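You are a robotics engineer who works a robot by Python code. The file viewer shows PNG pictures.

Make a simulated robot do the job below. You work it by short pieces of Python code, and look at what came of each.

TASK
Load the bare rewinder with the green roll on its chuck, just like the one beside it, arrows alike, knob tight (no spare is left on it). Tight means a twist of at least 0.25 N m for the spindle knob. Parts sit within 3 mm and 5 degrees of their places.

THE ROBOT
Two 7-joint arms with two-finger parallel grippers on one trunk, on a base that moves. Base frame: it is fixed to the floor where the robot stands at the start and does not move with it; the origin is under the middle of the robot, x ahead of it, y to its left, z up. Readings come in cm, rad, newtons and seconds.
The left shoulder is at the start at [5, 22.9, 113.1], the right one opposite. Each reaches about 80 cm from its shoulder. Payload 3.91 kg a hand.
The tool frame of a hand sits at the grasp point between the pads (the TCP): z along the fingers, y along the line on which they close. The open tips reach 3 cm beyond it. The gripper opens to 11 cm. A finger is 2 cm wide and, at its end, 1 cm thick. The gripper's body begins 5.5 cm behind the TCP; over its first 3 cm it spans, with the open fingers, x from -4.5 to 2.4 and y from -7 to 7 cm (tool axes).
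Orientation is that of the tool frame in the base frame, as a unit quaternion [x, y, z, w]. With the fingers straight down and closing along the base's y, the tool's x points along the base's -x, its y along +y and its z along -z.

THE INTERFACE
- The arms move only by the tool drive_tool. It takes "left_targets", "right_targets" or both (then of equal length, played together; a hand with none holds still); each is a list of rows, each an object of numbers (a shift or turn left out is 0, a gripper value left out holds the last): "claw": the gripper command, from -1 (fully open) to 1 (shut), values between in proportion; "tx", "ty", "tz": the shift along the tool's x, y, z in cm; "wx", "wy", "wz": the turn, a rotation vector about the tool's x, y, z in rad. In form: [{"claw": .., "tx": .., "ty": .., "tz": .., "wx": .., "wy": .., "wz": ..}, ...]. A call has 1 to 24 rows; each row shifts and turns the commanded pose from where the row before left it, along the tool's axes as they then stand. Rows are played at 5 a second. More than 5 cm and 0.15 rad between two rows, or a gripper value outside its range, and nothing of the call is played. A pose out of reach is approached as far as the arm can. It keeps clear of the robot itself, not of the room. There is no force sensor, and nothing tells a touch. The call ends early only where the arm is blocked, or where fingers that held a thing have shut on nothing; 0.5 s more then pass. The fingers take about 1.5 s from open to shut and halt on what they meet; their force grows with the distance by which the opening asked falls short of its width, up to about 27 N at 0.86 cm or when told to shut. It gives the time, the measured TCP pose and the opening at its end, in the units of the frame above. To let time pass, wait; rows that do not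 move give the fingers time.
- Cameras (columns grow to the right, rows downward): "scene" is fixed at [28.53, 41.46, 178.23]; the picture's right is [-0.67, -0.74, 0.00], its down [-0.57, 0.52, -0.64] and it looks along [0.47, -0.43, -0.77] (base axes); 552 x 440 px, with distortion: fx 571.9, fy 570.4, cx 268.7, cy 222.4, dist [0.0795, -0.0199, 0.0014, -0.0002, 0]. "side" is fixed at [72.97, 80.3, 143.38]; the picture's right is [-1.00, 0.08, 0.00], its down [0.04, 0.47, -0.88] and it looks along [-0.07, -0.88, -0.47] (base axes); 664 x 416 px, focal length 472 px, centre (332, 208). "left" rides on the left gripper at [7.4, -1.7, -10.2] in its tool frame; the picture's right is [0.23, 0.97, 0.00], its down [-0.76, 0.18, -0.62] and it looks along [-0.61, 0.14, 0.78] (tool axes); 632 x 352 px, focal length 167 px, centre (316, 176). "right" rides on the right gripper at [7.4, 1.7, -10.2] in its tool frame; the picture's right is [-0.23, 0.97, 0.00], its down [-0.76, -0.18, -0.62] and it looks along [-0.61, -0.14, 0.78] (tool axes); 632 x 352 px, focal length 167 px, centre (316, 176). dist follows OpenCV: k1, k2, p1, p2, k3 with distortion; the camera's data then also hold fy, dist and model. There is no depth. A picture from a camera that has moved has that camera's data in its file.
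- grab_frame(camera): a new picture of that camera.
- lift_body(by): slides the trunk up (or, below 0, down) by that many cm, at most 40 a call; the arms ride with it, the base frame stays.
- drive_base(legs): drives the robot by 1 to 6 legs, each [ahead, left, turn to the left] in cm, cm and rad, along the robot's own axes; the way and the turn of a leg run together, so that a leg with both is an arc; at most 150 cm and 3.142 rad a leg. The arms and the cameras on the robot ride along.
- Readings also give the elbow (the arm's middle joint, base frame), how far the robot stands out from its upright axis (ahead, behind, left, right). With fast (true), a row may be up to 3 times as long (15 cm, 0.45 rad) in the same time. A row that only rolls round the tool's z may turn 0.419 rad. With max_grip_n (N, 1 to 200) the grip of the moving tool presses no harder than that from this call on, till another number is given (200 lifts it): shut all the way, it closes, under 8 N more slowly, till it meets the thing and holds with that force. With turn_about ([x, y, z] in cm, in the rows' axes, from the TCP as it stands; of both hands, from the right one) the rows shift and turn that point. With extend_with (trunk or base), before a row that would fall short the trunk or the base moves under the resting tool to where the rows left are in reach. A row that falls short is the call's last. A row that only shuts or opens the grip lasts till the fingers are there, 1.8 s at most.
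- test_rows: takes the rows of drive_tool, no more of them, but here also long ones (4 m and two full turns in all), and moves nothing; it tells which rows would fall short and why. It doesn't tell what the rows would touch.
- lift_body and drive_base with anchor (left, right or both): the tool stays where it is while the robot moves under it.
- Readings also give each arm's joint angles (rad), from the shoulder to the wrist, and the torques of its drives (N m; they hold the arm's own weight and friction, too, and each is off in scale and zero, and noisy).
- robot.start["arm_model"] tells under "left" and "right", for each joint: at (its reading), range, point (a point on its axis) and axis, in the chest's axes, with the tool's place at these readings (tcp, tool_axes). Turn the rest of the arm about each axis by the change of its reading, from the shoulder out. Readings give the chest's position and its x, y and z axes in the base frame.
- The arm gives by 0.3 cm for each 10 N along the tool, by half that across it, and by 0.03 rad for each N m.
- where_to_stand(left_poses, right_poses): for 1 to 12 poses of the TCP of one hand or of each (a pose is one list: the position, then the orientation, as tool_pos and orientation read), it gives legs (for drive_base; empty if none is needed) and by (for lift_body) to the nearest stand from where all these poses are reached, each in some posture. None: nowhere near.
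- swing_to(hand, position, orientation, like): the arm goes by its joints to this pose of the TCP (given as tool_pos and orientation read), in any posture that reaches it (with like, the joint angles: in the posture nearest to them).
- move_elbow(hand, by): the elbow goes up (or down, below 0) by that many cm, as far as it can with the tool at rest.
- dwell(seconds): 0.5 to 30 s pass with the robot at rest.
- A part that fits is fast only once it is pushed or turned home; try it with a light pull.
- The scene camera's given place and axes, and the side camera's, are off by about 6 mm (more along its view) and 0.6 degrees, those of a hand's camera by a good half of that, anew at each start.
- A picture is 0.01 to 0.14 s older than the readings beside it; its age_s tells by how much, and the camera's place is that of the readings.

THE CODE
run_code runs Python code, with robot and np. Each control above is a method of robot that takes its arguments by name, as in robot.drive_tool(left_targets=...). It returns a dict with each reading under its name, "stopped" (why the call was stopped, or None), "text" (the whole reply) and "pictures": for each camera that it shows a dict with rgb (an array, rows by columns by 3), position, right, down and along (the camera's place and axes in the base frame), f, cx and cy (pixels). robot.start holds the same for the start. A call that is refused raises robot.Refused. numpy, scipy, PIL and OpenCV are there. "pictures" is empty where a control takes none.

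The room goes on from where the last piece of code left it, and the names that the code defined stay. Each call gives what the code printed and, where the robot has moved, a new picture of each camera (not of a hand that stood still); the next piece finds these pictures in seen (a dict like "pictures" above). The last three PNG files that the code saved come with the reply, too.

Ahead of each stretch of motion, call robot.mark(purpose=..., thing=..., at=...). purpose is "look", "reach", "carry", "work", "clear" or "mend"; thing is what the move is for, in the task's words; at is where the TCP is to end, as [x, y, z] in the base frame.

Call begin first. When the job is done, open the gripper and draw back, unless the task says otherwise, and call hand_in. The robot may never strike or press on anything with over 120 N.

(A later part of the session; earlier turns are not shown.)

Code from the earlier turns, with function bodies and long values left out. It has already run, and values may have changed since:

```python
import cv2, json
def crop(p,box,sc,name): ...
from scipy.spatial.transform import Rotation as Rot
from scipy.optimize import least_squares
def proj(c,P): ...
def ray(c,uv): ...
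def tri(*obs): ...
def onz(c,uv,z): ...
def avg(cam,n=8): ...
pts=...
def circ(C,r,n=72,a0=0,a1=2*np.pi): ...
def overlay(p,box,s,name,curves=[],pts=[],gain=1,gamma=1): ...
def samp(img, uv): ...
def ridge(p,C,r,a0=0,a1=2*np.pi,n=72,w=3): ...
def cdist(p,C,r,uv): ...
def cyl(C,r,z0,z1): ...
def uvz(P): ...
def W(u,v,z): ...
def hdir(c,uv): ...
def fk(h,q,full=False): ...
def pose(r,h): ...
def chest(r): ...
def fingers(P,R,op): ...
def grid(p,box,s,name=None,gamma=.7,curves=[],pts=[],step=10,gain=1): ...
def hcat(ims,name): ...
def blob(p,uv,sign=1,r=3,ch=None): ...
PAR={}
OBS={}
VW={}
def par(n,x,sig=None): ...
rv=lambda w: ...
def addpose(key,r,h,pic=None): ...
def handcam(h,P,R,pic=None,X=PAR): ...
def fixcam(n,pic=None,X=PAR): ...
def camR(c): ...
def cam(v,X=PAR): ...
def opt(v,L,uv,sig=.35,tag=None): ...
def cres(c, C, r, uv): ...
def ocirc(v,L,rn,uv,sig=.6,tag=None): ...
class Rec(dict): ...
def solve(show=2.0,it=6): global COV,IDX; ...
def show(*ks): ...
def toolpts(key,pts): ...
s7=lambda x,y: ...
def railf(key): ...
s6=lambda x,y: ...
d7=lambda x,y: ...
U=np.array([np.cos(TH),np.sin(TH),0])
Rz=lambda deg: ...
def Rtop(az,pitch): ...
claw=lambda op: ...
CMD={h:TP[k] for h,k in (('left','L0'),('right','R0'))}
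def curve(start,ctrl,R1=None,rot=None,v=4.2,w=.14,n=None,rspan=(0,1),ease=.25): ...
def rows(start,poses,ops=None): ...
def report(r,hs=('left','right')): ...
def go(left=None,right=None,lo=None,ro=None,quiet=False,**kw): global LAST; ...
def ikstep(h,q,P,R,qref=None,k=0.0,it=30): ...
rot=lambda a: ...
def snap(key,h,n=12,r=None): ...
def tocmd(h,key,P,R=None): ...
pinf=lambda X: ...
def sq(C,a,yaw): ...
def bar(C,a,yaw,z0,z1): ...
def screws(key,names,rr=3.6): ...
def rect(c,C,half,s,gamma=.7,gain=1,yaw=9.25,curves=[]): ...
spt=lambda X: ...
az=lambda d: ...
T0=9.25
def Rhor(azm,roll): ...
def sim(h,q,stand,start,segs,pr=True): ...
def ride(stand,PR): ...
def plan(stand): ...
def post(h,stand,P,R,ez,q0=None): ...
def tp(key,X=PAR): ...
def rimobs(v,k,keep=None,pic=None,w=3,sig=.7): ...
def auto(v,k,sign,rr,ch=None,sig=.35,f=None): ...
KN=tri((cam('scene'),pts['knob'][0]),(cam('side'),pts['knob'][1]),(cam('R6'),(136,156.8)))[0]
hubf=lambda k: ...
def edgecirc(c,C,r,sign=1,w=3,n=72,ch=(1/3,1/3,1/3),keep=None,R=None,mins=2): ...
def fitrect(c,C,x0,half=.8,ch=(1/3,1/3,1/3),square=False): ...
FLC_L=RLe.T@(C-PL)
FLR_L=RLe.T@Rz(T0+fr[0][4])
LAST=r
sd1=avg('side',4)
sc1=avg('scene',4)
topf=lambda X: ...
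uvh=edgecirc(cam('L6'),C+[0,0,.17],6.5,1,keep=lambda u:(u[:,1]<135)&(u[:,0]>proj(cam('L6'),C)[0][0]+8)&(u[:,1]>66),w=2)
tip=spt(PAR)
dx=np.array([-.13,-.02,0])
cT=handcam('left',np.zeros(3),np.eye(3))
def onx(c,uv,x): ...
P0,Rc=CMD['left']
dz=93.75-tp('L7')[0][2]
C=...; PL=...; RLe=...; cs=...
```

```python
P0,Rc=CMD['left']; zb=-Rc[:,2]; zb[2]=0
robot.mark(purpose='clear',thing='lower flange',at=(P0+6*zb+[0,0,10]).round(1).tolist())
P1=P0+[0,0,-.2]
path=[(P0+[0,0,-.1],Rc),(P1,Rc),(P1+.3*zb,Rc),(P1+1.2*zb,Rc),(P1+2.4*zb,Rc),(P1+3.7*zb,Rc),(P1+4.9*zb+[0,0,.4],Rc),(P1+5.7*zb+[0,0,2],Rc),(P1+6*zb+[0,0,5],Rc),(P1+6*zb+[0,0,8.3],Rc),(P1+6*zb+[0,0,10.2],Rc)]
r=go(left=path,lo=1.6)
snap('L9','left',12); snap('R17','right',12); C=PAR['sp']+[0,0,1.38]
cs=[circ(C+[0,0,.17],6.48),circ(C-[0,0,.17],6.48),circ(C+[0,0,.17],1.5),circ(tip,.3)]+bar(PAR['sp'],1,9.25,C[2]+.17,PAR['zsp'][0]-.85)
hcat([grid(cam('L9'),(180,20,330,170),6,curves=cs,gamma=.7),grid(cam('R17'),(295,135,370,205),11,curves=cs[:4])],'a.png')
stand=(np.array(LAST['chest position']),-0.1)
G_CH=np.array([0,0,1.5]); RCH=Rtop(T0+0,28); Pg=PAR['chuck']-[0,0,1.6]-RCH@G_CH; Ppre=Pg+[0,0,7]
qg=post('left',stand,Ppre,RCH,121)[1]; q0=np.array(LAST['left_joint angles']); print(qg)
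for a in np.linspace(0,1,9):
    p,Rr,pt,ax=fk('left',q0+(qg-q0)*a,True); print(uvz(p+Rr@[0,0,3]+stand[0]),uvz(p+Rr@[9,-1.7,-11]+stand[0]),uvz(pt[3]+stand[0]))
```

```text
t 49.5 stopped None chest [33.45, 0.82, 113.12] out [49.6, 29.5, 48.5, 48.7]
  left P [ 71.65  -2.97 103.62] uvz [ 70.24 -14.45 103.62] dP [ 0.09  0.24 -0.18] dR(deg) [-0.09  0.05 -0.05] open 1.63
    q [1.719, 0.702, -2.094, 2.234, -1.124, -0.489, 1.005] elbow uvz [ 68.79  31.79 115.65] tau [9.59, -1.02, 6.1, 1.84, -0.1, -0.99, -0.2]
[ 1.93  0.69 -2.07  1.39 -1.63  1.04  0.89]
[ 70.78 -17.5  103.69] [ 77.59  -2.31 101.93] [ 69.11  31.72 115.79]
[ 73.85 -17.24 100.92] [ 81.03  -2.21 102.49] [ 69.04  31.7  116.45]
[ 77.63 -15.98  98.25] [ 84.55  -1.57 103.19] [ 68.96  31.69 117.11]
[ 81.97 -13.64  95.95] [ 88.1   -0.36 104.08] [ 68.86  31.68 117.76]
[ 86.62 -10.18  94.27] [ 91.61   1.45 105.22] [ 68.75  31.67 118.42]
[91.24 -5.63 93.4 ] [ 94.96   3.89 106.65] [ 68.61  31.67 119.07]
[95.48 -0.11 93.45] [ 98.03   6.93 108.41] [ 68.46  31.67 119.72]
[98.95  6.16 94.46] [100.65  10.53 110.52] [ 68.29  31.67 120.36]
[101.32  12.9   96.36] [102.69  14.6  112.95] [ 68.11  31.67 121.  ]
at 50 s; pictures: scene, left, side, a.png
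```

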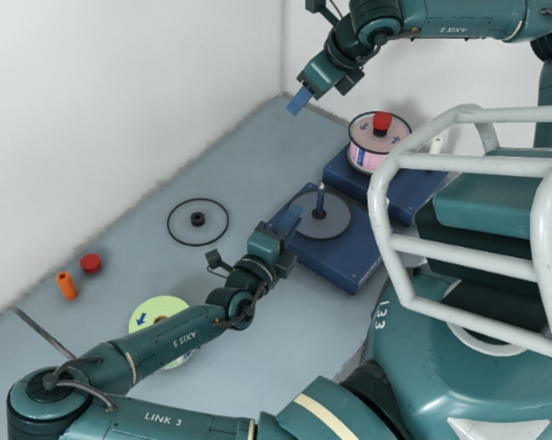

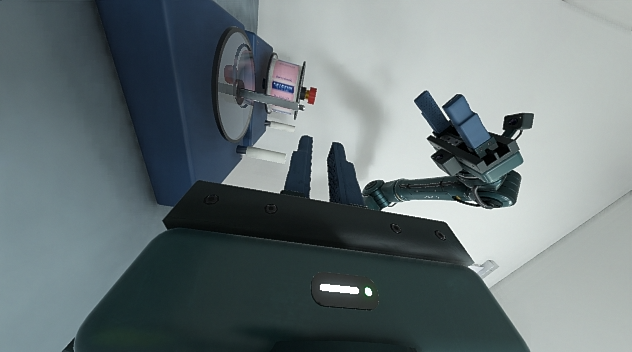

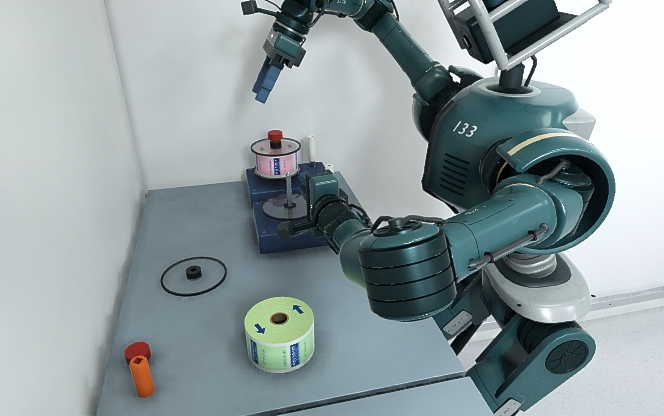

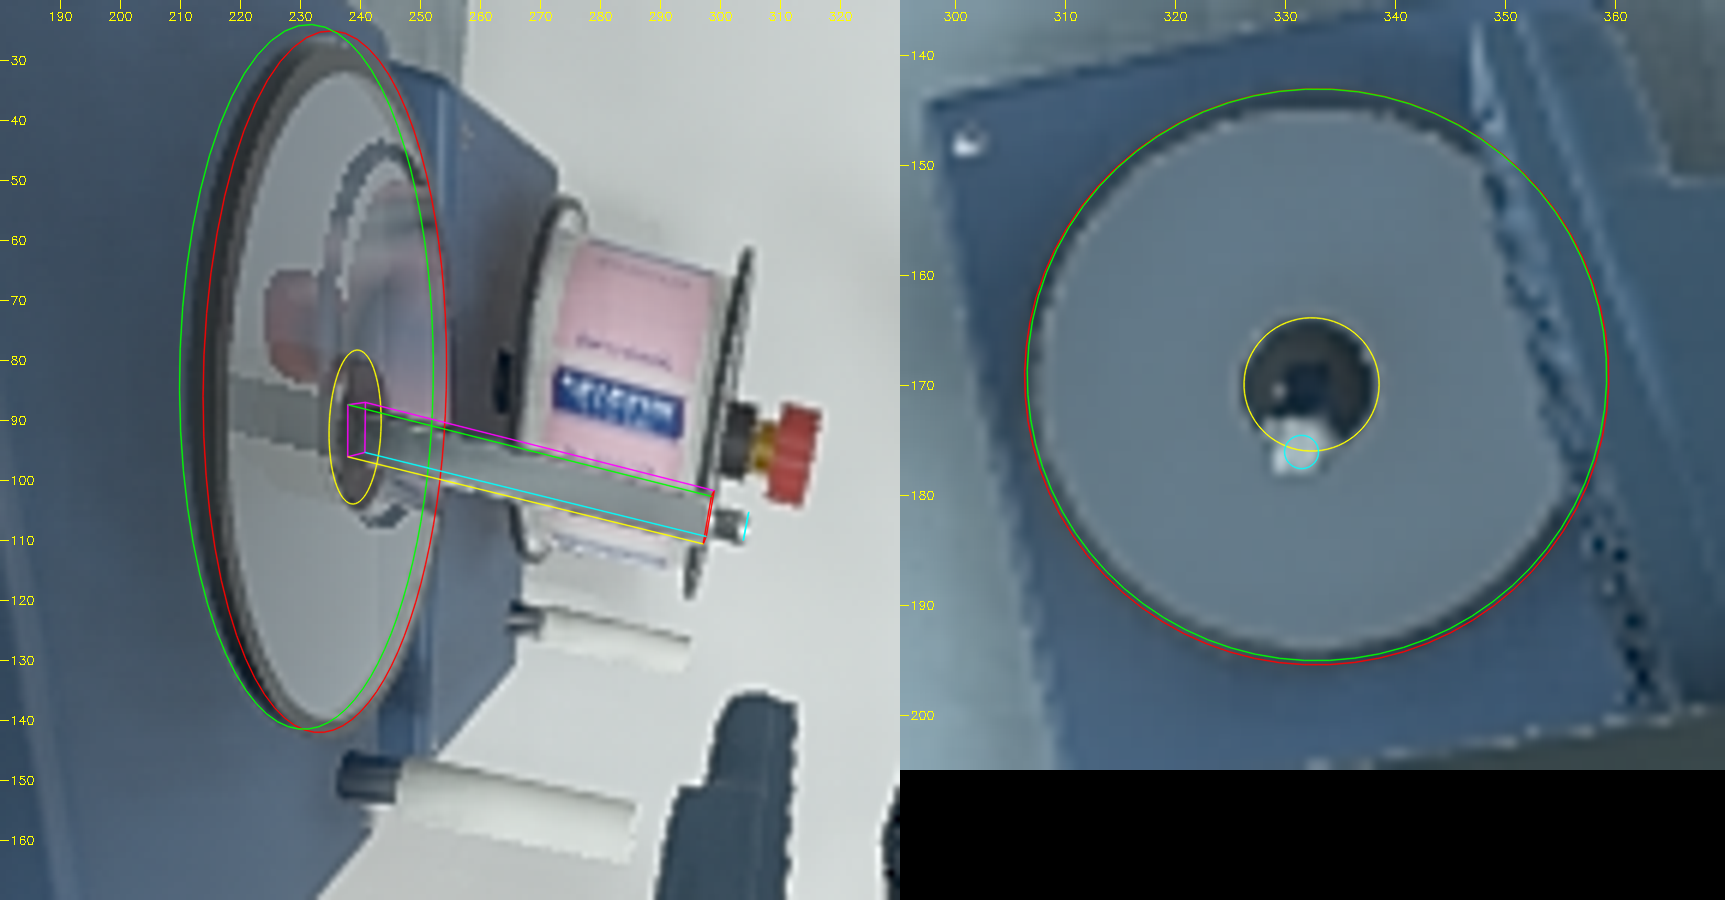

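```python
Ppre=Pg+[0,0,8.5]-.5*U
qg=post('left',stand,Ppre,RCH,121)[1]
robot.mark(purpose='reach',thing='chuck',at=Pg.round(1).tolist())
r=robot.swing_to(hand='left',position=Ppre.tolist(),orientation=Rot.from_matrix(RCH).as_quat().tolist(),like=qg.tolist()); LAST=r
CMD['left']=(Ppre,RCH); report(r,['left'])
snap('L10','left',20); c=cam('L10'); ZT=86.0
cs=cyl(KN,1.9,KN[2]-1.6,KN[2])+cyl(PAR['chuck'],1.2,ZT,PAR['chuck'][2])
hcat([grid(c,(230,100,370,200),8,curves=cs),rect(c,PAR['chuck'],2,150,1)],'a.png')
print(fitrect(c,PAR['chuck'],[0,0,1.05,1.05,-30],.85,(1,0,0),True))
```

```text
t 52.2 stopped None chest [33.4, 0.8, 113.09] out [66.1, 29.5, 49.0, 48.7]
  left P [ 96.11  28.75 100.45] uvz [ 99.48  12.93 100.45] dP [ 0.02  0.15 -0.06] dR(deg) [-0.11  0.11  0.18] open 1.63
    q [1.906, 0.717, -1.97, 1.395, -1.663, 1.114, 0.881] elbow uvz [ 67.94  32.21 120.23] tau [14.0, -2.41, 5.8, -1.3, -0.26, -0.44, -0.21]
(array([ -0.05,   0.08,   0.94,  -0.61, -16.89,   0.05]), np.float64(3.824874912537331))
at 52 s; pictures: scene, left, side, a.png
```

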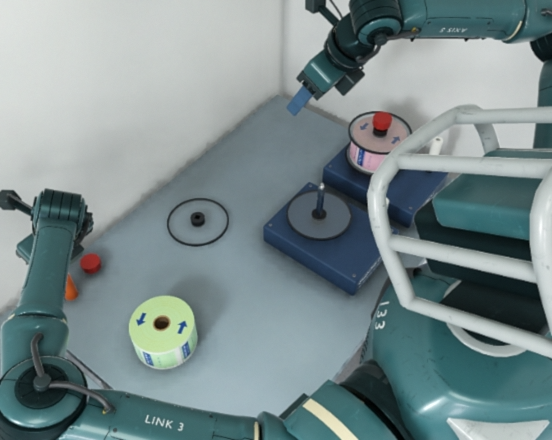

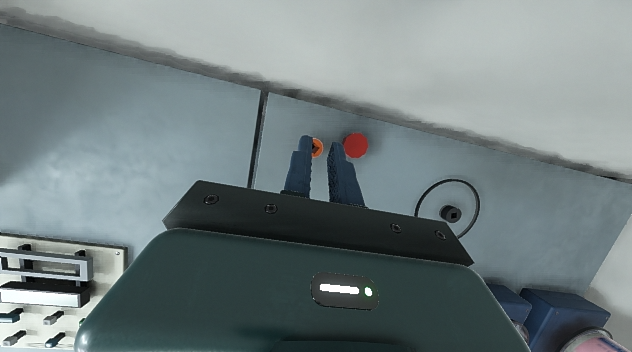

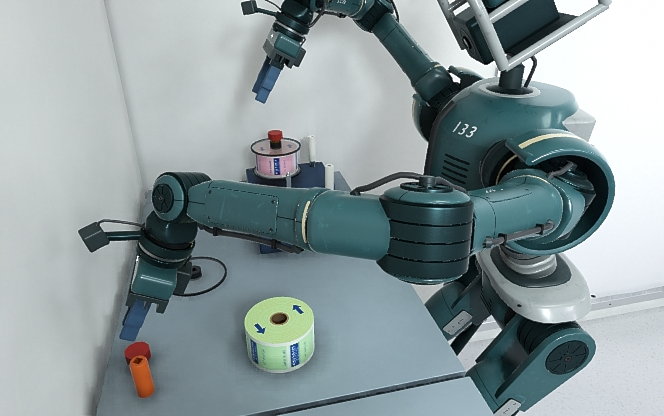

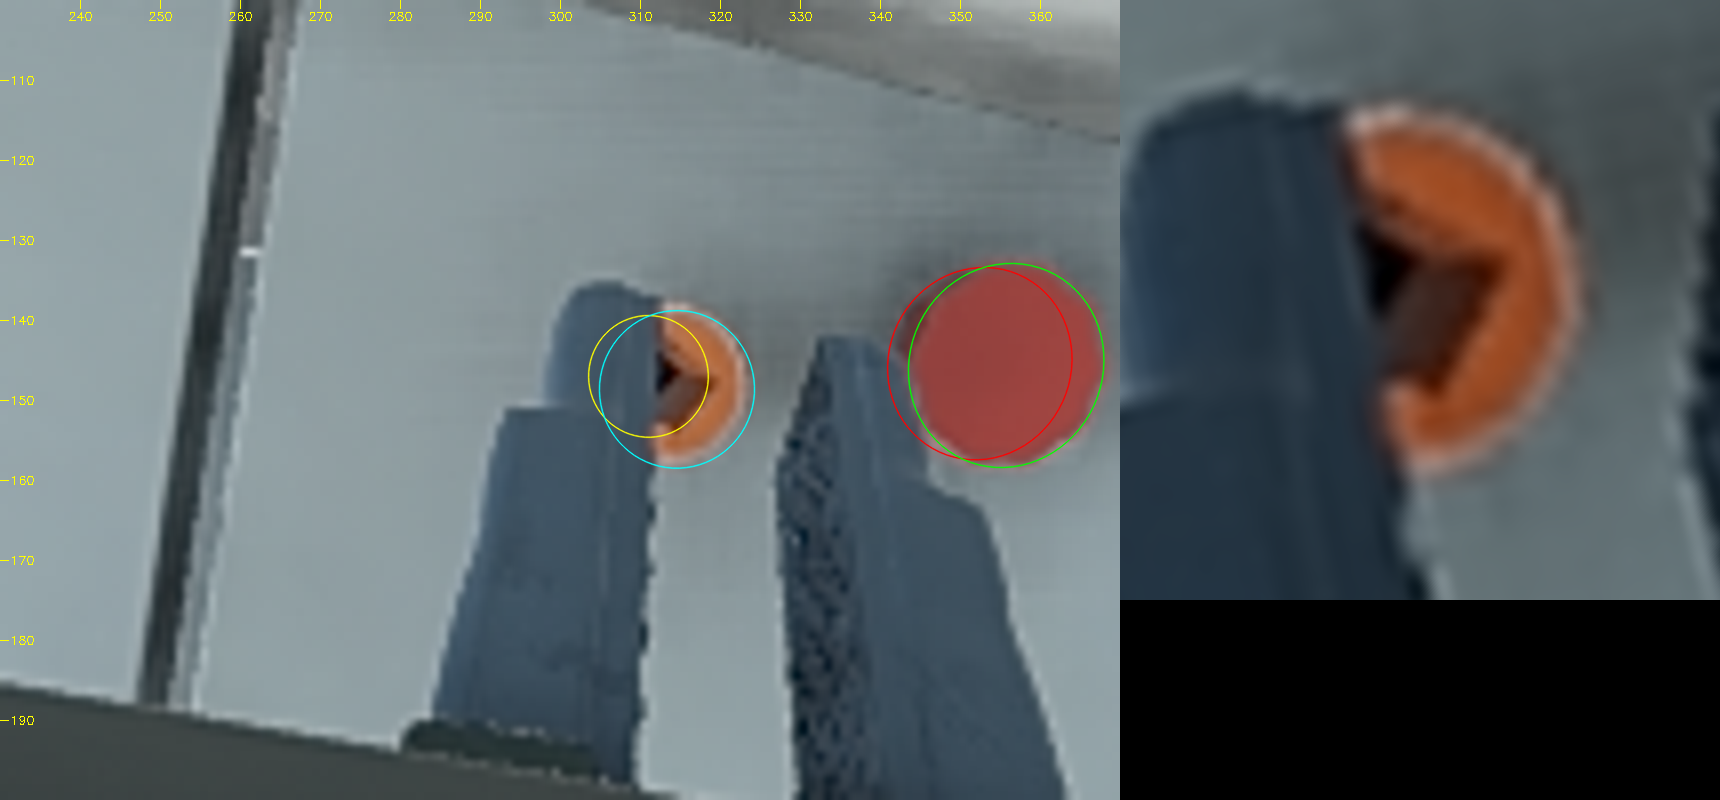

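```python
opt('L10','chuck',(313.4,148.1),.4); par('knob',KN); opt('L10','knob',(355.9,145.2),.4)
opt('scene','knob',pts['knob'][0],.5); opt('side','knob',pts['knob'][1],.6); opt('R6','knob',(135.3,156.8),.6)
auto('L10','hub1',-1,5,None,.5,hubf('fl1')); opt('L1','chuck',(330.2,186.0),.4); auto('R10','chuck',-1,4,[1,0,0],.5)
solve(1.5,3); show('chuck','knob')
Pg=PAR['chuck']-[0,0,1.6]-RCH@G_CH; Pc,Rc=tocmd('left','L10',Pg,RCH); P0=CMD['left'][0]
path=[(P0+(Pc-P0)*[f,f,g],Rc) for f,g in ((.2,.04),(.5,.13),(.8,.28),(1,.48),(1,.7),(1,.88),(1,1))]
r=go(left=path,lo=4.6)
snap('L11','left',20); c=cam('L11')
cs=cyl(PAR['knob'],1.9,KN[2]-1.6,PAR['knob'][2])+cyl(PAR['chuck'],1.2,ZT,PAR['chuck'][2])
hcat([grid(c,(280,110,400,200),8,curves=cs),rect(c,PAR['chuck'],2,150,1)],'a.png')
fr=fitrect(c,PAR['chuck'],[0,0,1.05,1.05,-30],.85,(1,0,0),True); print(fr)
P,R=tp('L11'); print(R.T@(PAR['chuck']+W(*fr[0][:2],-1.6)-P),np.degrees(R[2,1]))
```

```text
L10 hub1 [-0.71 -0.47]
R10 chuck [0.12 0.56]
chuck [97.277, 28.876, 92.275] +- [0.053, 0.051, 0.068]
knob [99.915, 22.689, 88.299] +- [0.064, 0.064, 0.097]
t 54.1 stopped None chest [33.4, 0.8, 113.09] out [66.7, 29.5, 48.5, 48.7]
  left P [96.72 28.73 91.97] uvz [100.08  12.81  91.97] dP [ 0.15 -0.02 -0.07] dR(deg) [-0.24  0.17  0.32] open 4.64
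    q [1.749, 0.695, -2.004, 1.361, -1.77, 0.969, 0.948] elbow uvz [ 69.04  31.74 116.63] tau [14.36, -0.67, 5.85, -0.45, -0.28, -0.34, -0.2]
(array([  0.01,  -0.02,   1.03,   3.51, -28.51,   0.04]), np.float64(0.33453357698979064))
[-0.1  -0.03  1.49] 0.10221073212689533
at 54 s; pictures: scene, left, side, a.png
```

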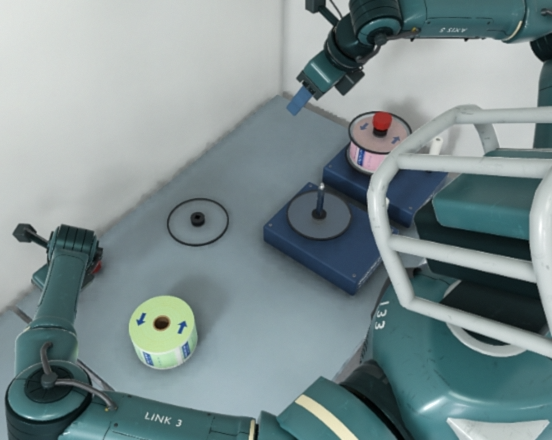

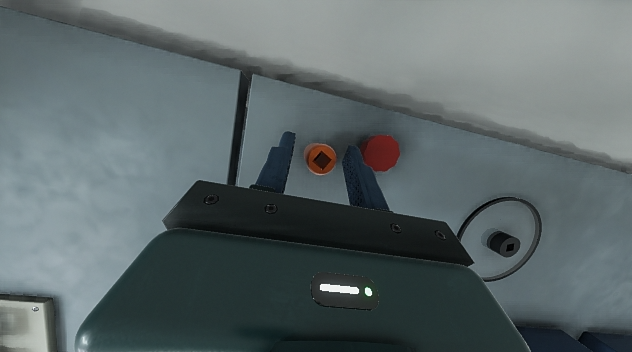

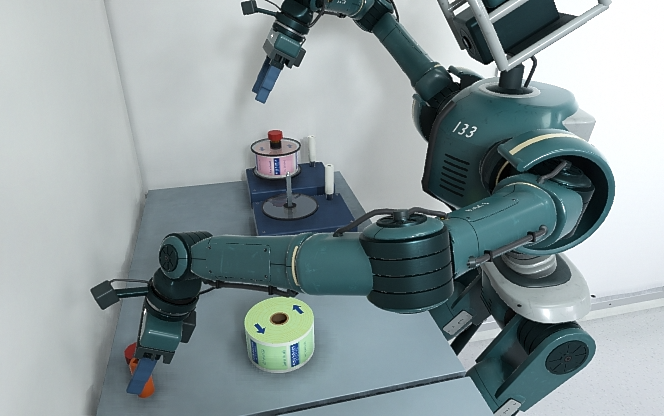

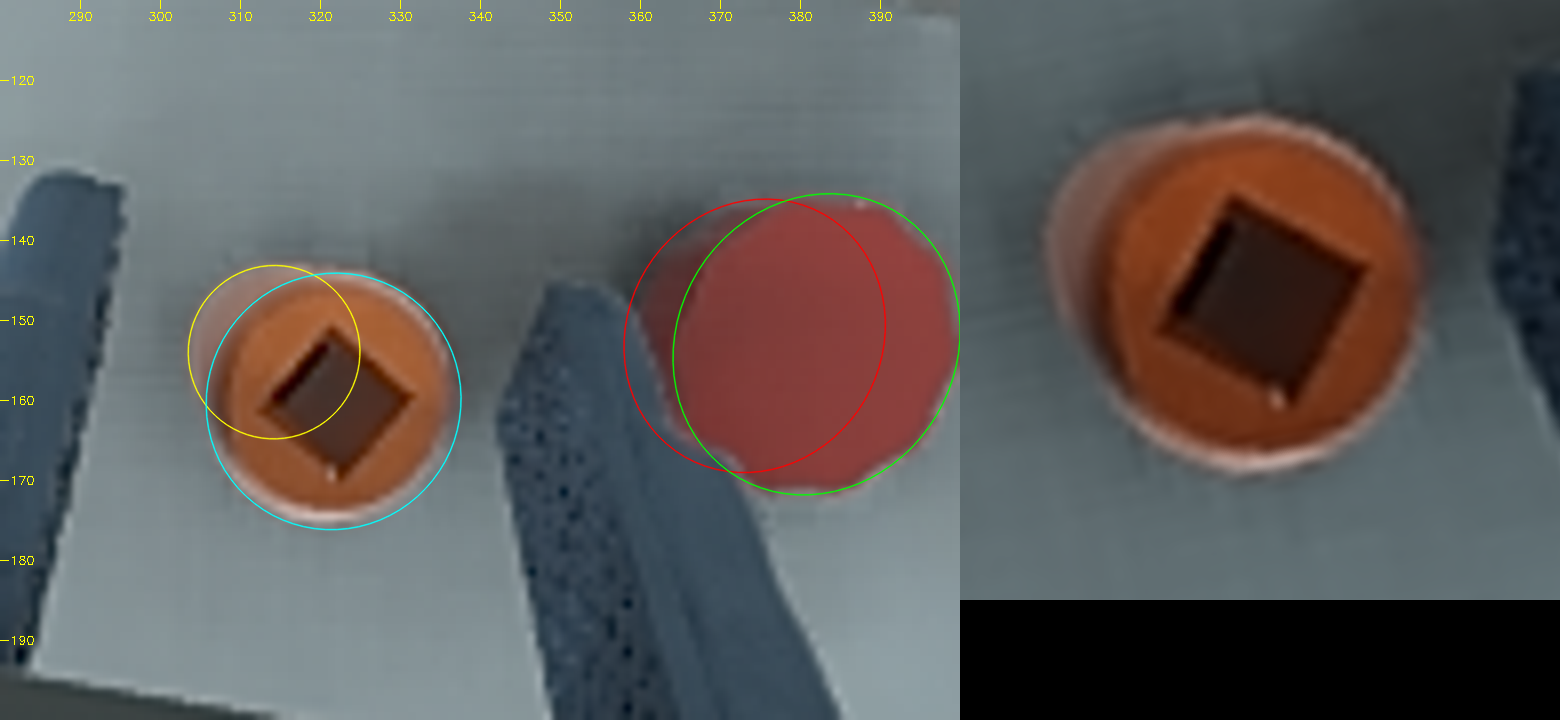

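```python
opt('L11','chuck',proj(c,PAR['chuck']+W(*fr[0][:2],0))[0],.3); opt('L11','knob',(381.7,153.3),.6); solve(1.5,2)
r=go(left=[CMD['left']],lo=0,max_grip_n=16)
snap('L12','left',20); c=cam('L12'); P,R=tp('L12')
fr=fitrect(c,PAR['chuck'],[0,0,1.05,1.05,-29],.85,(1,0,0),True); print(fr)
top=PAR['chuck']+W(*fr[0][:2],0); CH_top=R.T@(top-P); CH_bot=R.T@(top-[0,0,6.2]-P); CH_R=R.T@Rz(T0+fr[0][4]); print(CH_top,CH_bot)
dyaw=-90-fr[0][4]; RC2=Rz(dyaw)@CMD['left'][1]; tip=spt(PAR); fw=Rz(T0+dyaw)@[1,0,0]
Ph=tip+[0,0,1.3]-2.3*fw-RC2@CH_bot; P0=CMD['left'][0]
pl=curve(CMD['left'],[P0+[0,0,14],P0+W(-8,-8,20),Ph-8*fw+[0,0,1.5],Ph],RC2,v=4.4,rspan=(.08,.95))
PR0=CMD['right'][0]; pr=curve(CMD['right'],[W(86,-43,117)],Rtop(T0+24,25),n=8)
q=LAST['right_joint angles']; Cc=np.array(LAST['chest position'])
for P_,R_ in pr: q,e,el=ikstep('right',q,P_-Cc,R_,it=6)
print(q,uvz(el+Cc),len(pl))
print(robot.test_rows(left_targets=rows(CMD['left'],pl),right_targets=rows(CMD['right'],pr+[pr[-1]]*(len(pl)-8)))['text'])
if 2.1<r['left_opening']<2.6 and uvz(el+Cc)[1]>-52:
    robot.mark(purpose='carry',thing='chuck',at=(PAR['sp']+[0,0,1.6]-RC2@CH_bot).round(1).tolist())
    r=go(left=pl,right=pr)
    snap('L13','left',20); snap('R18','right',20); sd1=avg('side',4); sc1=avg('scene',4); P,R=tp('L13')
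    cs=[circ(P+R@CH_top,1.05),circ(P+R@CH_bot,1.2),circ(tip,.3),sq(tip-[0,0,.85],1,T0)]
    hcat([grid(cam('L13'),(290,115,350,185),10,curves=cs),grid(fixcam('side',sd1),(270,125,320,195),10,curves=cs),grid(fixcam('scene',sc1),(295,145,345,215),10,curves=cs)],'a.png')
    u=proj(cam('R18'),tip)[0].astype(int); grid(cam('R18'),(u[0]-70,u[1]-40,u[0]+70,u[1]+40),9,'b.png',curves=cs)
```

```text
t 55.4 stopped None chest [33.4, 0.8, 113.09] out [66.7, 29.5, 48.6, 48.7]
  left P [96.72 28.76 91.98] uvz [100.09  12.84  91.98] dP [ 0.15  0.01 -0.06] dR(deg) [-0.14  0.32 -0.13] open 2.35
    q [1.749, 0.698, -2.002, 1.363, -1.768, 0.967, 0.937] elbow uvz [ 68.64  31.65 116.67] tau [13.76, -1.08, 5.86, -0.63, -0.29, -0.29, -0.16]
(array([   0.04,    0.04,    1.03, 1147.91,  -29.86,    0.05]), np.float64(0.5286221660586966))
[ 0.66 -0.    0.07] [-2.24 -0.    5.55]
[ 2.16  0.79 -1.87  1.21 -1.16  1.41 -0.17] [ 50.35 -51.5  125.58] 16
every row is in reach
t 59.0 stopped None chest [33.42, 0.78, 113.07] out [63.3, 29.5, 29.5, 50.0]
  left P [ 73.94 -13.1  108.88] uvz [ 70.87 -24.81 108.88] dP [ 0.14 -0.03  0.1 ] dR(deg) [0.   0.18 0.11] open 2.35
    q [2.04, 0.066, -1.648, 1.662, -1.436, 1.117, 0.757] elbow uvz [ 69.04  12.84 126.93] tau [10.33, 2.88, 5.65, -1.55, -0.32, -0.51, -0.15]
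  right P [ 91.99 -28.52 117.04] uvz [ 86.21 -42.94 117.04] dP [0.2  0.1  0.04] dR(deg) [-0.18  0.15 -0.44] open 5.49
    q [2.166, 0.782, -1.874, 1.206, -1.155, 1.408, -0.162] elbow uvz [ 50.25 -51.39 125.8 ] tau [12.66, -3.36, 5.58, -2.09, 0.06, -0.35, -0.18]
at 59 s; pictures: scene, right, left, side, a.png, b.png
```

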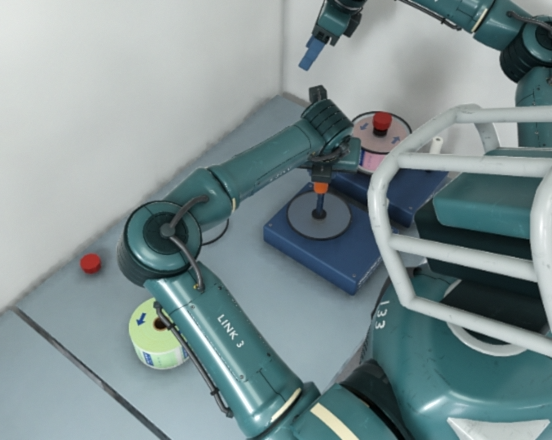

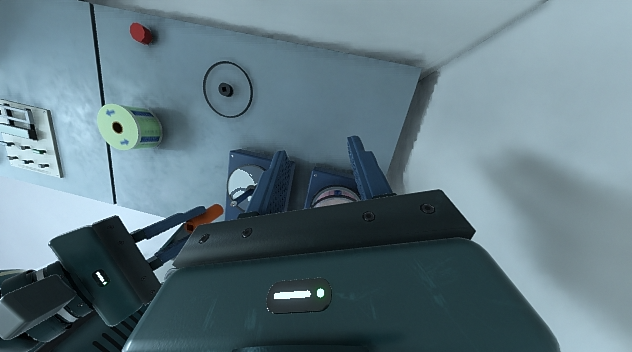

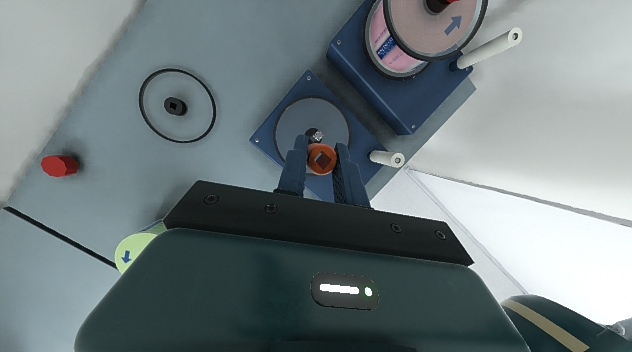

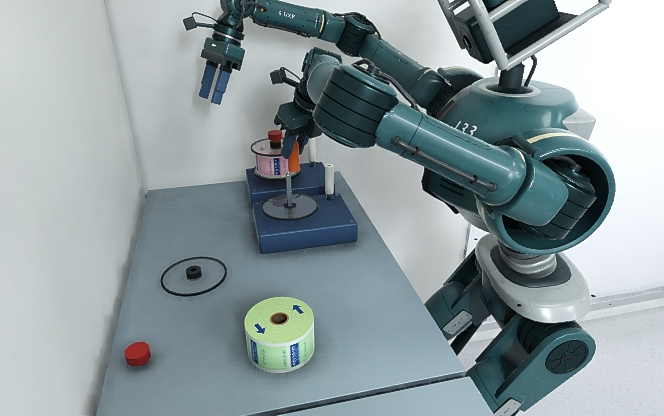

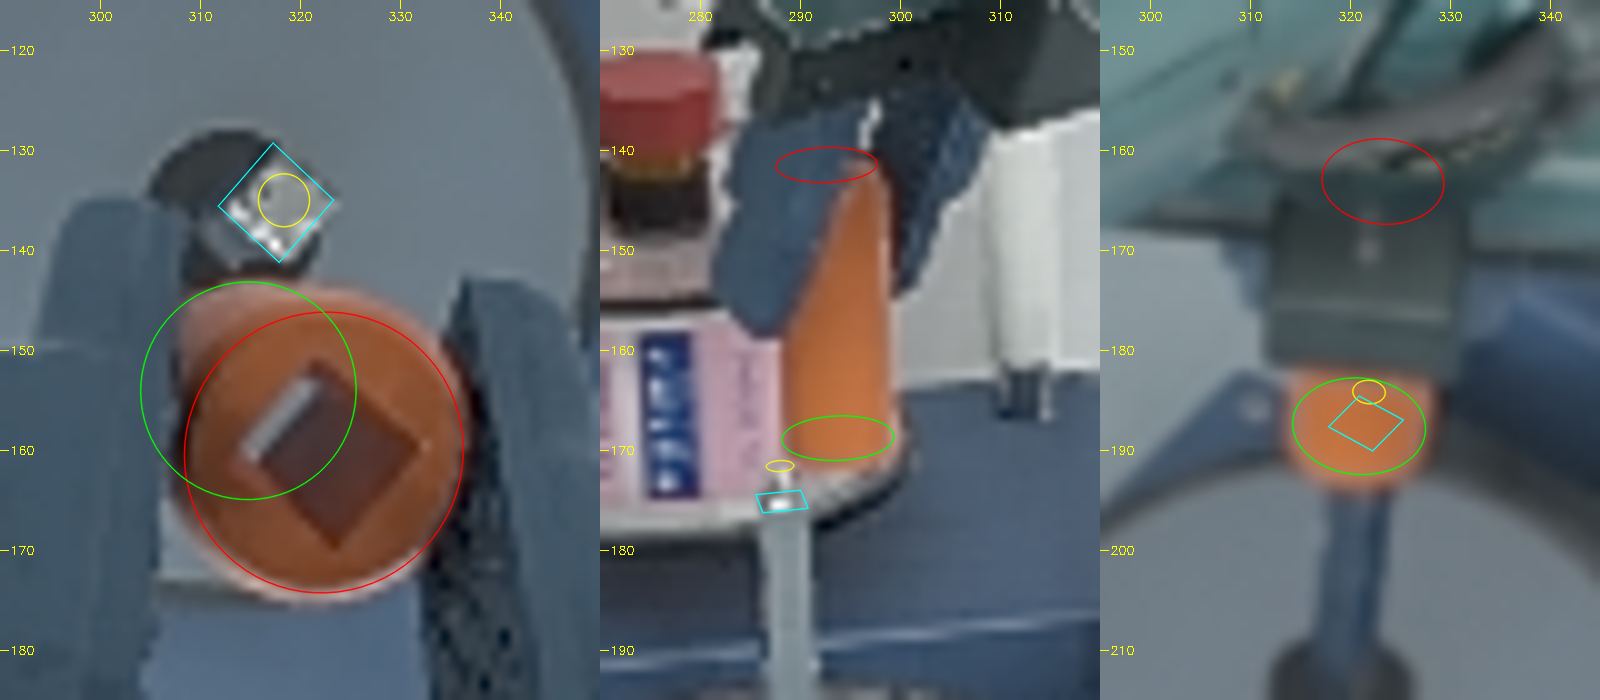

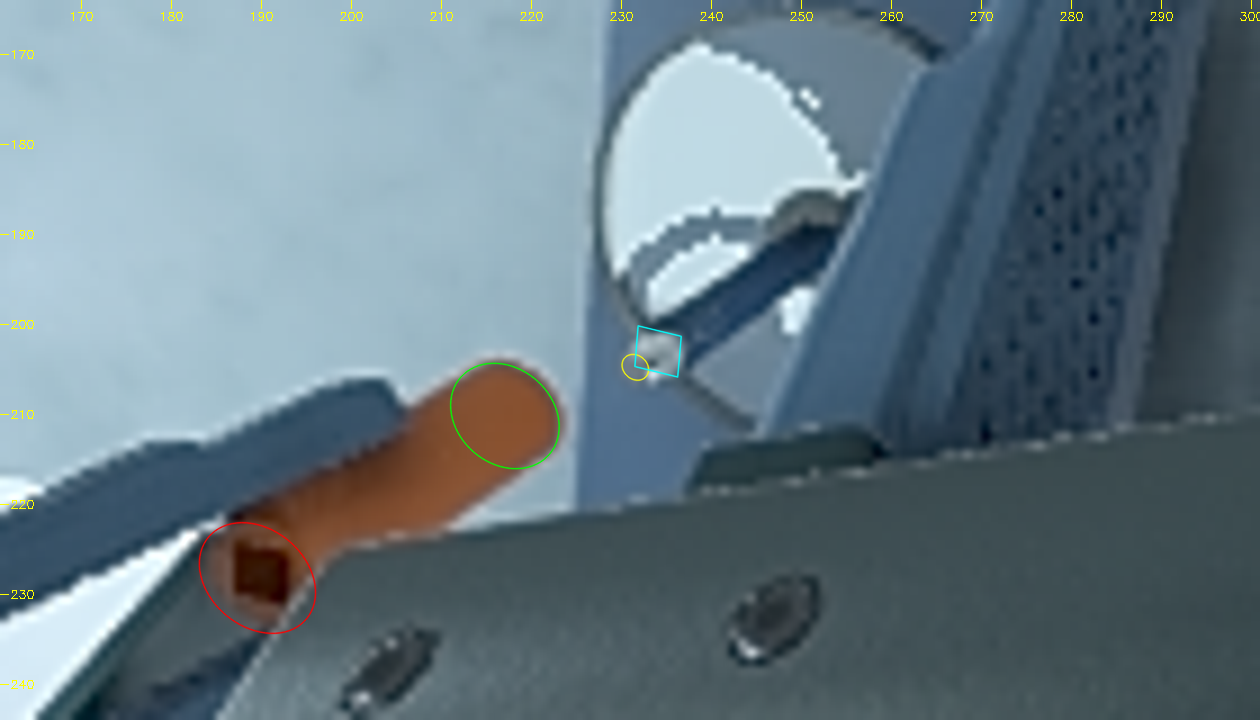

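```python
opt('L13',spt,(318.6,135.2),.35,'sptop'); screws('L13',('sA','sE','sC'),3.2); auto('L13','hub1',-1,5,None,.6,hubf('fl1')); solve(1.5,3)
c=cam('L13'); P,R=tp('L13'); tip=spt(PAR)
fr=fitrect(c,P+R@CH_top,[0,0,1.05,1.05,0],.85,(1,0,-1),True); print('chuck',fr)
print('spindle',fitrect(c,tip-[0,0,.85],[0,0,1,1,0],.9,(1,1,1),True))
d=tip-(P+R@CH_bot); print(d,R@(CH_top-CH_bot))
P0,Rc=CMD['left']
path=curve(CMD['left'],[P0+d*[.9,.9,0],P0+d+[0,0,.4]],v=1.2)
r=go(left=path)
snap('L14','left',16); screws('L14',('sA','sE','sC'),3.2); solve(1.5,2); P,R=tp('L14'); tip=spt(PAR); d=tip-(P+R@CH_bot); print(d)
sd1=avg('side',4); sc1=avg('scene',4)
cs=[circ(P+R@CH_top,1.05),circ(P+R@CH_bot,1.2),circ(tip,.3),sq(tip-[0,0,.85],1,T0)]
hcat([grid(cam('L14'),(290,125,350,185),10,curves=cs),grid(fixcam('side',sd1),(270,135,310,195),12),grid(fixcam('scene',sc1),(300,160,345,215),12,curves=cs)],'a.png')
```

```text
sA [ 0.38 -0.18] sE [0.33 0.47] sC [0.42 0.33] 
L13 hub1 [ 0.43 -0.24]
chuck (array([     0.09,     -0.03,      0.93, 426566.26,     -2.2 ,      0.05]), np.float64(1.2981319867334826))
spindle (array([  -0.06,    0.05,    0.93, -937.25,    0.5 ,    0.08]), np.float64(1.5394769057879665))
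[ 1.28 -1.76 -1.38] [-0.01  0.01  6.2 ]
t 60.0 stopped None chest [33.42, 0.78, 113.07] out [63.3, 29.5, 29.5, 50.0]
  left P [ 75.12 -14.8  107.78] uvz [ 71.76 -26.68 107.78] dP [ 0.05  0.03 -0.02] dR(deg) [-0.15  0.13  0.09] open 2.35
    q [2.011, 0.005, -1.663, 1.578, -1.45, 1.105, 0.733] elbow uvz [ 69.15  11.03 126.16] tau [10.88, 1.98, 5.85, -2.14, -0.36, -0.51, -0.14]
sA [ 0.37 -0.19] sE [0.15 0.07] sC [-0.19  0.46] 
[ 0.12  0.04 -0.26]
at 60 s; pictures: scene, left, side, a.png
```

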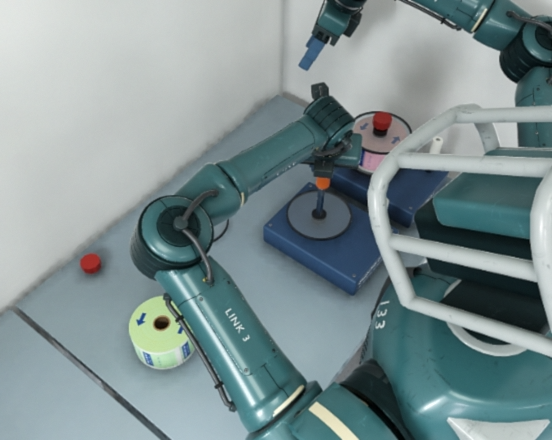

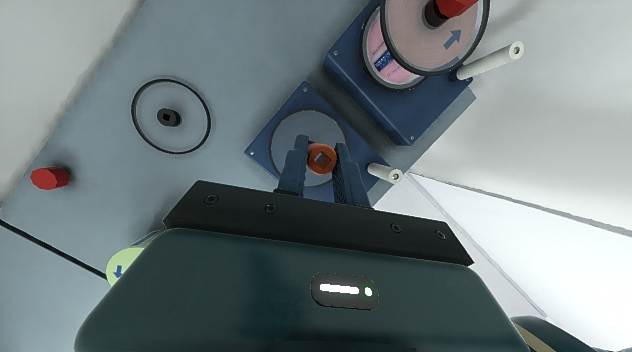

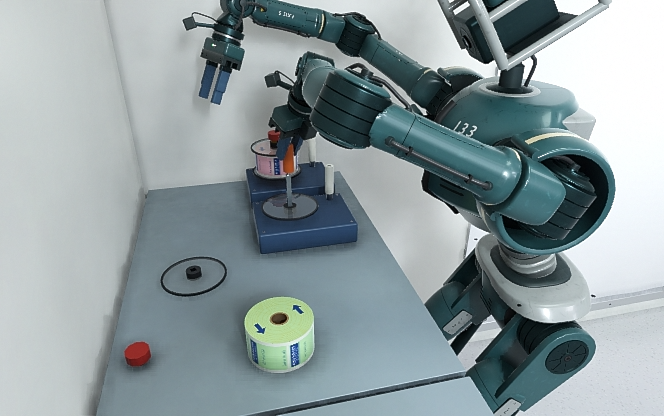

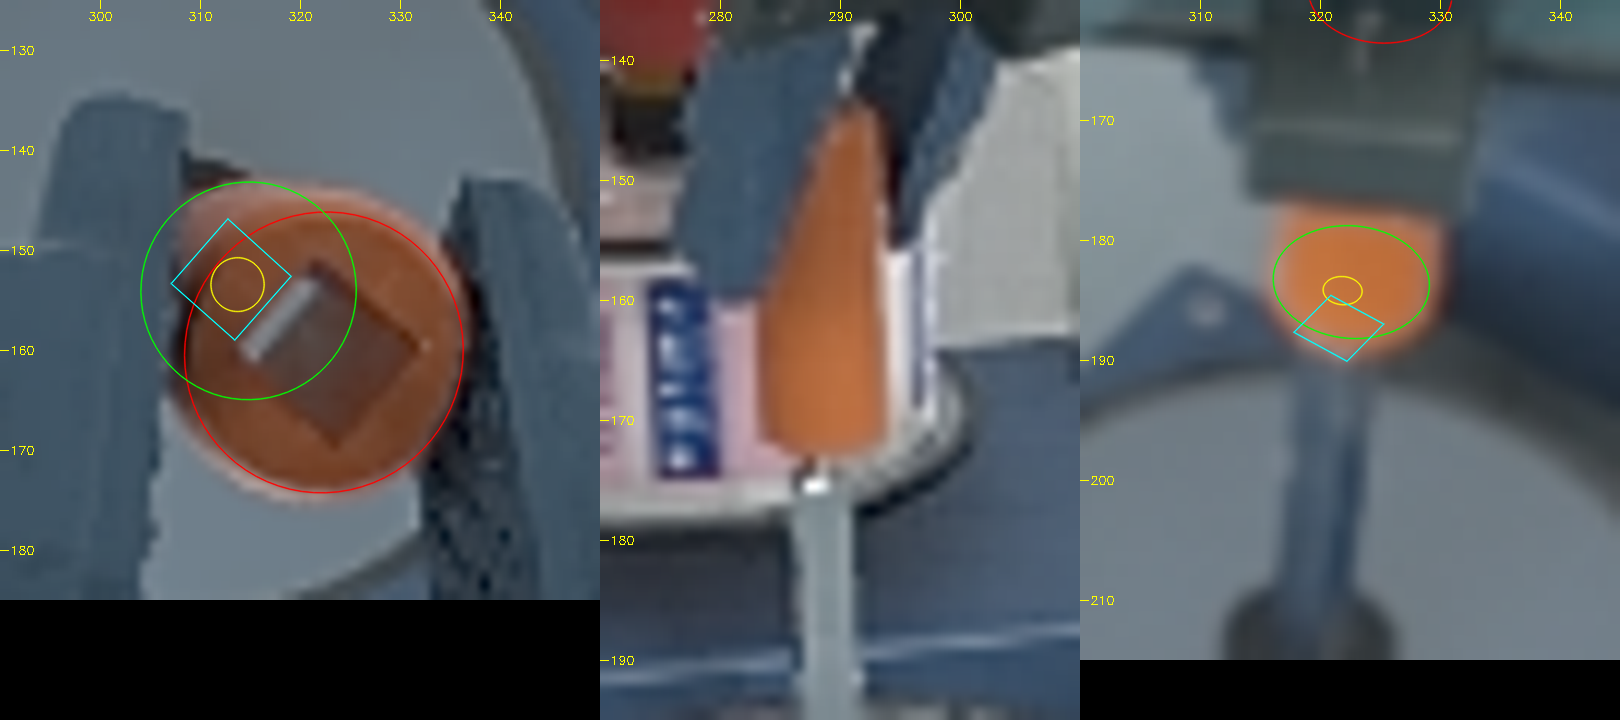

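```python
def shift(p0,p1,box):
    a=p0['rgbf'][box[1]:box[3],box[0]:box[2]]; b=p1['rgbf'][box[1]:box[3],box[0]:box[2]]
    f=lambda x:cv2.GaussianBlur((x[...,0]-x[...,2]).astype(np.float32),(0,0),.8)
    M=np.eye(2,3,dtype=np.float32); cc,M=cv2.findTransformECC(f(a),f(b),M,cv2.MOTION_AFFINE,(3,100,1e-5),None,1)
    c0=np.array([a.shape[1]/2,a.shape[0]/2]); return M[:,:2]@c0+M[:,2]-c0,np.sqrt(np.linalg.det(M[:,:2])),cc
P0,Rc=CMD['left']; dx=np.array([.09,.04,0])
r=go(left=[(P0+dx+[0,0,z],Rc) for z in (-.1,-.45,-.8,-1.1,-1.4,-1.75)])
p=avg('left',8); s=shift(VW['L14'][1],p,(306,141,340,178)); print(s)
hcat([grid(p,(290,125,350,185),10),grid(avg('side',2),(270,135,310,195),12)],'a.png')
if np.linalg.norm(s[0])<.7 and abs(s[1]-1)<.02 and abs(r['left_tool_pos'][2]-CMD['left'][0][2])<.25:
    P0=CMD['left'][0]; dz=(PAR['sp'][2]+1.55)-(tip[2]+.26-1.75)-.08; print(dz)
    r=go(left=curve(CMD['left'],[P0+[0,0,dz]],v=1.3))
    snap('L15','left',12); P,R=tp('L15'); print(P+R@CH_bot-PAR['sp'])
    hcat([grid(cam('L15'),(290,125,350,185),10),grid(fixcam('side',avg('side',2)),(255,160,325,225),11,curves=cyl(PAR['sp'],1.2,PAR['sp'][2]+1.55,PAR['sp'][2]+7.75))],'b.png')
```

```text
t 61.4 stopped None chest [33.42, 0.78, 113.07] out [63.3, 29.5, 29.5, 50.0]
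  left P [ 75.3  -14.85 105.96] uvz [ 71.93 -26.76 105.96] dP [ 0.14 -0.06 -0.09] dR(deg) [-0.15  0.13  0.09] open 2.35
    q [1.986, 0.005, -1.689, 1.593, -1.485, 1.075, 0.752] elbow uvz [ 69.31  10.66 125.62] tau [11.19, 2.29, 5.71, -1.68, -0.3, -0.43, -0.13]
(array([ 0.12, -0.01]), np.float32(0.9971188), 0.9922701270389825)
-7.046506796009867
t 63.2 stopped None chest [33.4, 0.8, 113.08] out [63.3, 29.5, 29.5, 50.0]
  left P [ 75.23 -14.8   99.25] uvz [ 71.87 -26.7   99.25] dP [ 0.07 -0.01  0.24] dR(deg) [-0.09 -0.02  0.13] open 2.35
    q [1.89, -0.014, -1.796, 1.639, -1.63, 0.972, 0.843] elbow uvz [ 70.28  10.12 122.51] tau [9.95, 1.08, 4.35, -0.32, -0.14, -0.38, -0.08]
[ 0.01 -0.02  1.78]
at 63 s; pictures: scene, left, side, a.png, b.png
```

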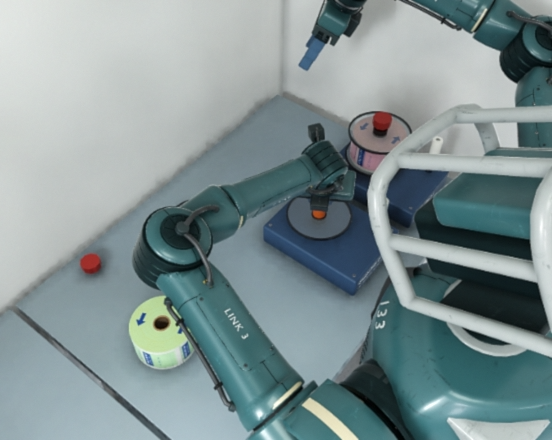

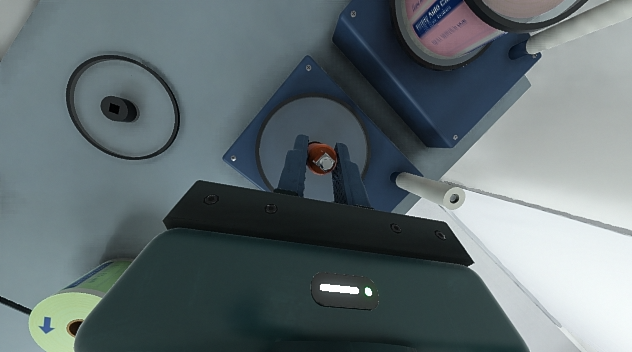

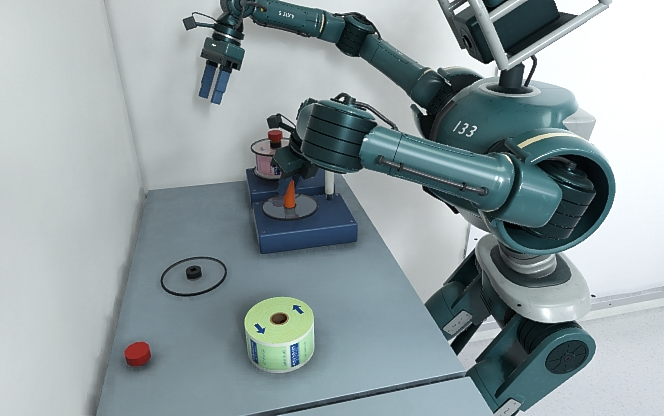

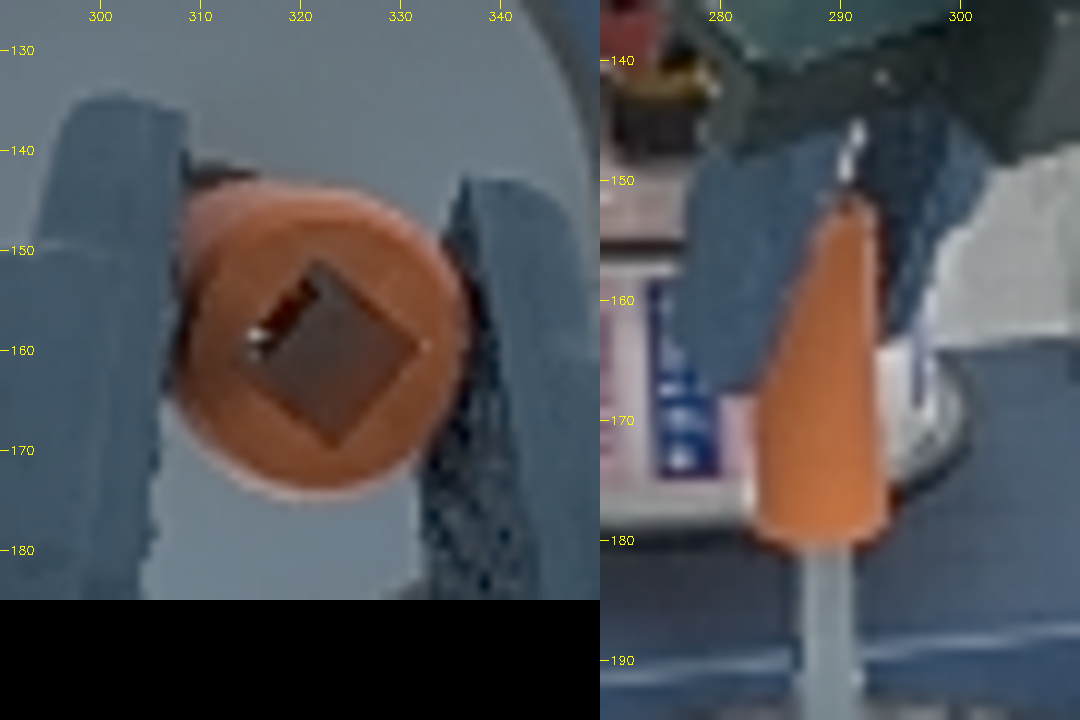

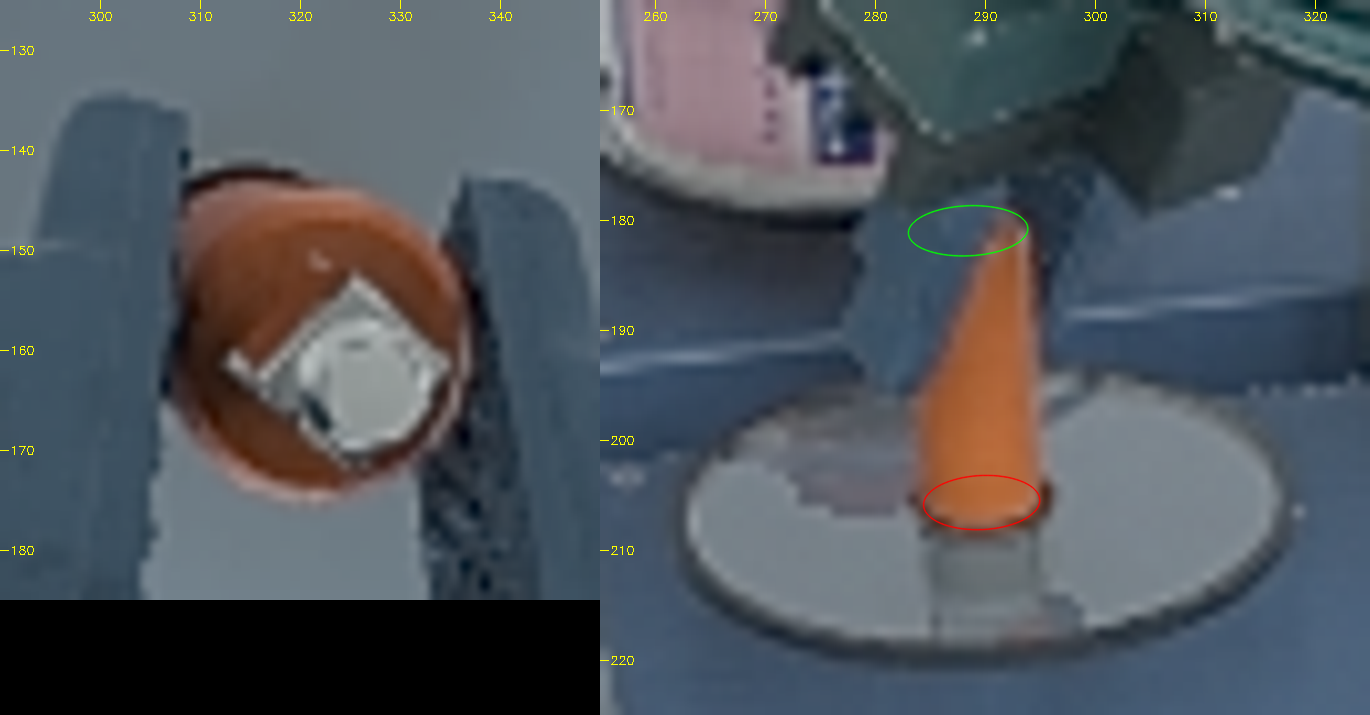

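```python
screws('L15',('sA','sE','sC','sF'),4.5); solve(1.5,2); show('roll','top','zs','sp')
for v in ('R10','R15','R18','L1','R6'):
    c=cam(v); C=PAR['roll']; uv=edgecirc(c,C,5.5,-1,w=1.8,ch=(0,1,0),mins=8)
    f=least_squares(lambda x:cres(c,[x[0],x[1],C[2]],x[2],uv),[*C[:2],5.5],loss='soft_l1',f_scale=.3); print(v,np.round(f.x,3).tolist(),round(f.fun.std(),2))
def arrows(c,C,box=5):
    im=rect(c,C,box,40,1).astype(float); n=im.shape[0]; k=-((np.arange(n)+.5)/40-box); Vv,Uu=np.meshgrid(k,k); rr=np.hypot(Uu,Vv)
    g=im[...,0]; ring=(rr>2.3)&(rr<4.8); m=((g<.78*np.median(g[ring]))&ring&(im[...,2]>im[...,0]+15)).astype(np.uint8)
    n,lab,st,cen=cv2.connectedComponentsWithStats(m); return [(round(float(az([Uu[lab==i].mean(),Vv[lab==i].mean()])),1),int(st[i,4])) for i in range(1,n) if st[i,4]>1200]
CS=PAR['top']-[0,0,.2]
for v in ('R10','R15','R18','L1','scene','side'): print('green',v,arrows(cam(v),PAR['roll']))
for v in ('R10','R15','R3','R4','L13','L14','scene'): print('pink',v,arrows(cam(v),CS))
hcat([rect(cam('R10'),PAR['roll'],7,40,1),rect(cam('R10'),CS,7,40,1),rect(cam('R15'),CS,7,40,1)],'a.png')
```

```text
sA [0.12 0.12] sE [0.44 0.8 ] sC [0.05 0.6 ] sF [ 0.2  -0.21] 
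  res ('L2', 'sE') [ 2.2 -0.4]
roll [77.216, 21.59, 92.114] +- [0.042, 0.047, 0.056]
top [78.971, -36.096, 99.566] +- [0.058, 0.092, 0.078]
zs [91.049] +- [0.039]
sp [75.649, -15.335, 91.52] +- [0.027, 0.033, 0.047]
R10 [77.178, 21.569, 5.531] 0.3
R15 [77.253, 21.544, 5.554] 0.45
R18 [77.312, 21.495, 5.517] 0.27
L1 [77.218, 21.554, 5.552] 0.27
R6 [77.204, 21.582, 5.528] 0.18
green R10 [(26.1, 3595), (-153.7, 3374)]
green R15 [(25.3, 3773), (-152.5, 3438)]
green R18 [(23.2, 3522), (-151.3, 3481)]
green L1 [(25.4, 3288), (-153.2, 3427)]
green scene [(24.4, 3520), (-152.3, 3445)]
green side [(23.4, 3293), (-151.4, 3266)]
pink R10 [(3.0, 3268), (-177.4, 3019)]
pink R15 [(3.8, 3504), (-177.0, 3426)]
pink R3 [(-177.0, 3045)]
pink R4 [(-177.2, 3358)]
pink L13 []
pink L14 [(-177.8, 2897)]
pink scene [(5.8, 1885), (-177.8, 2046)]
at 63 s; pictures: a.png
```

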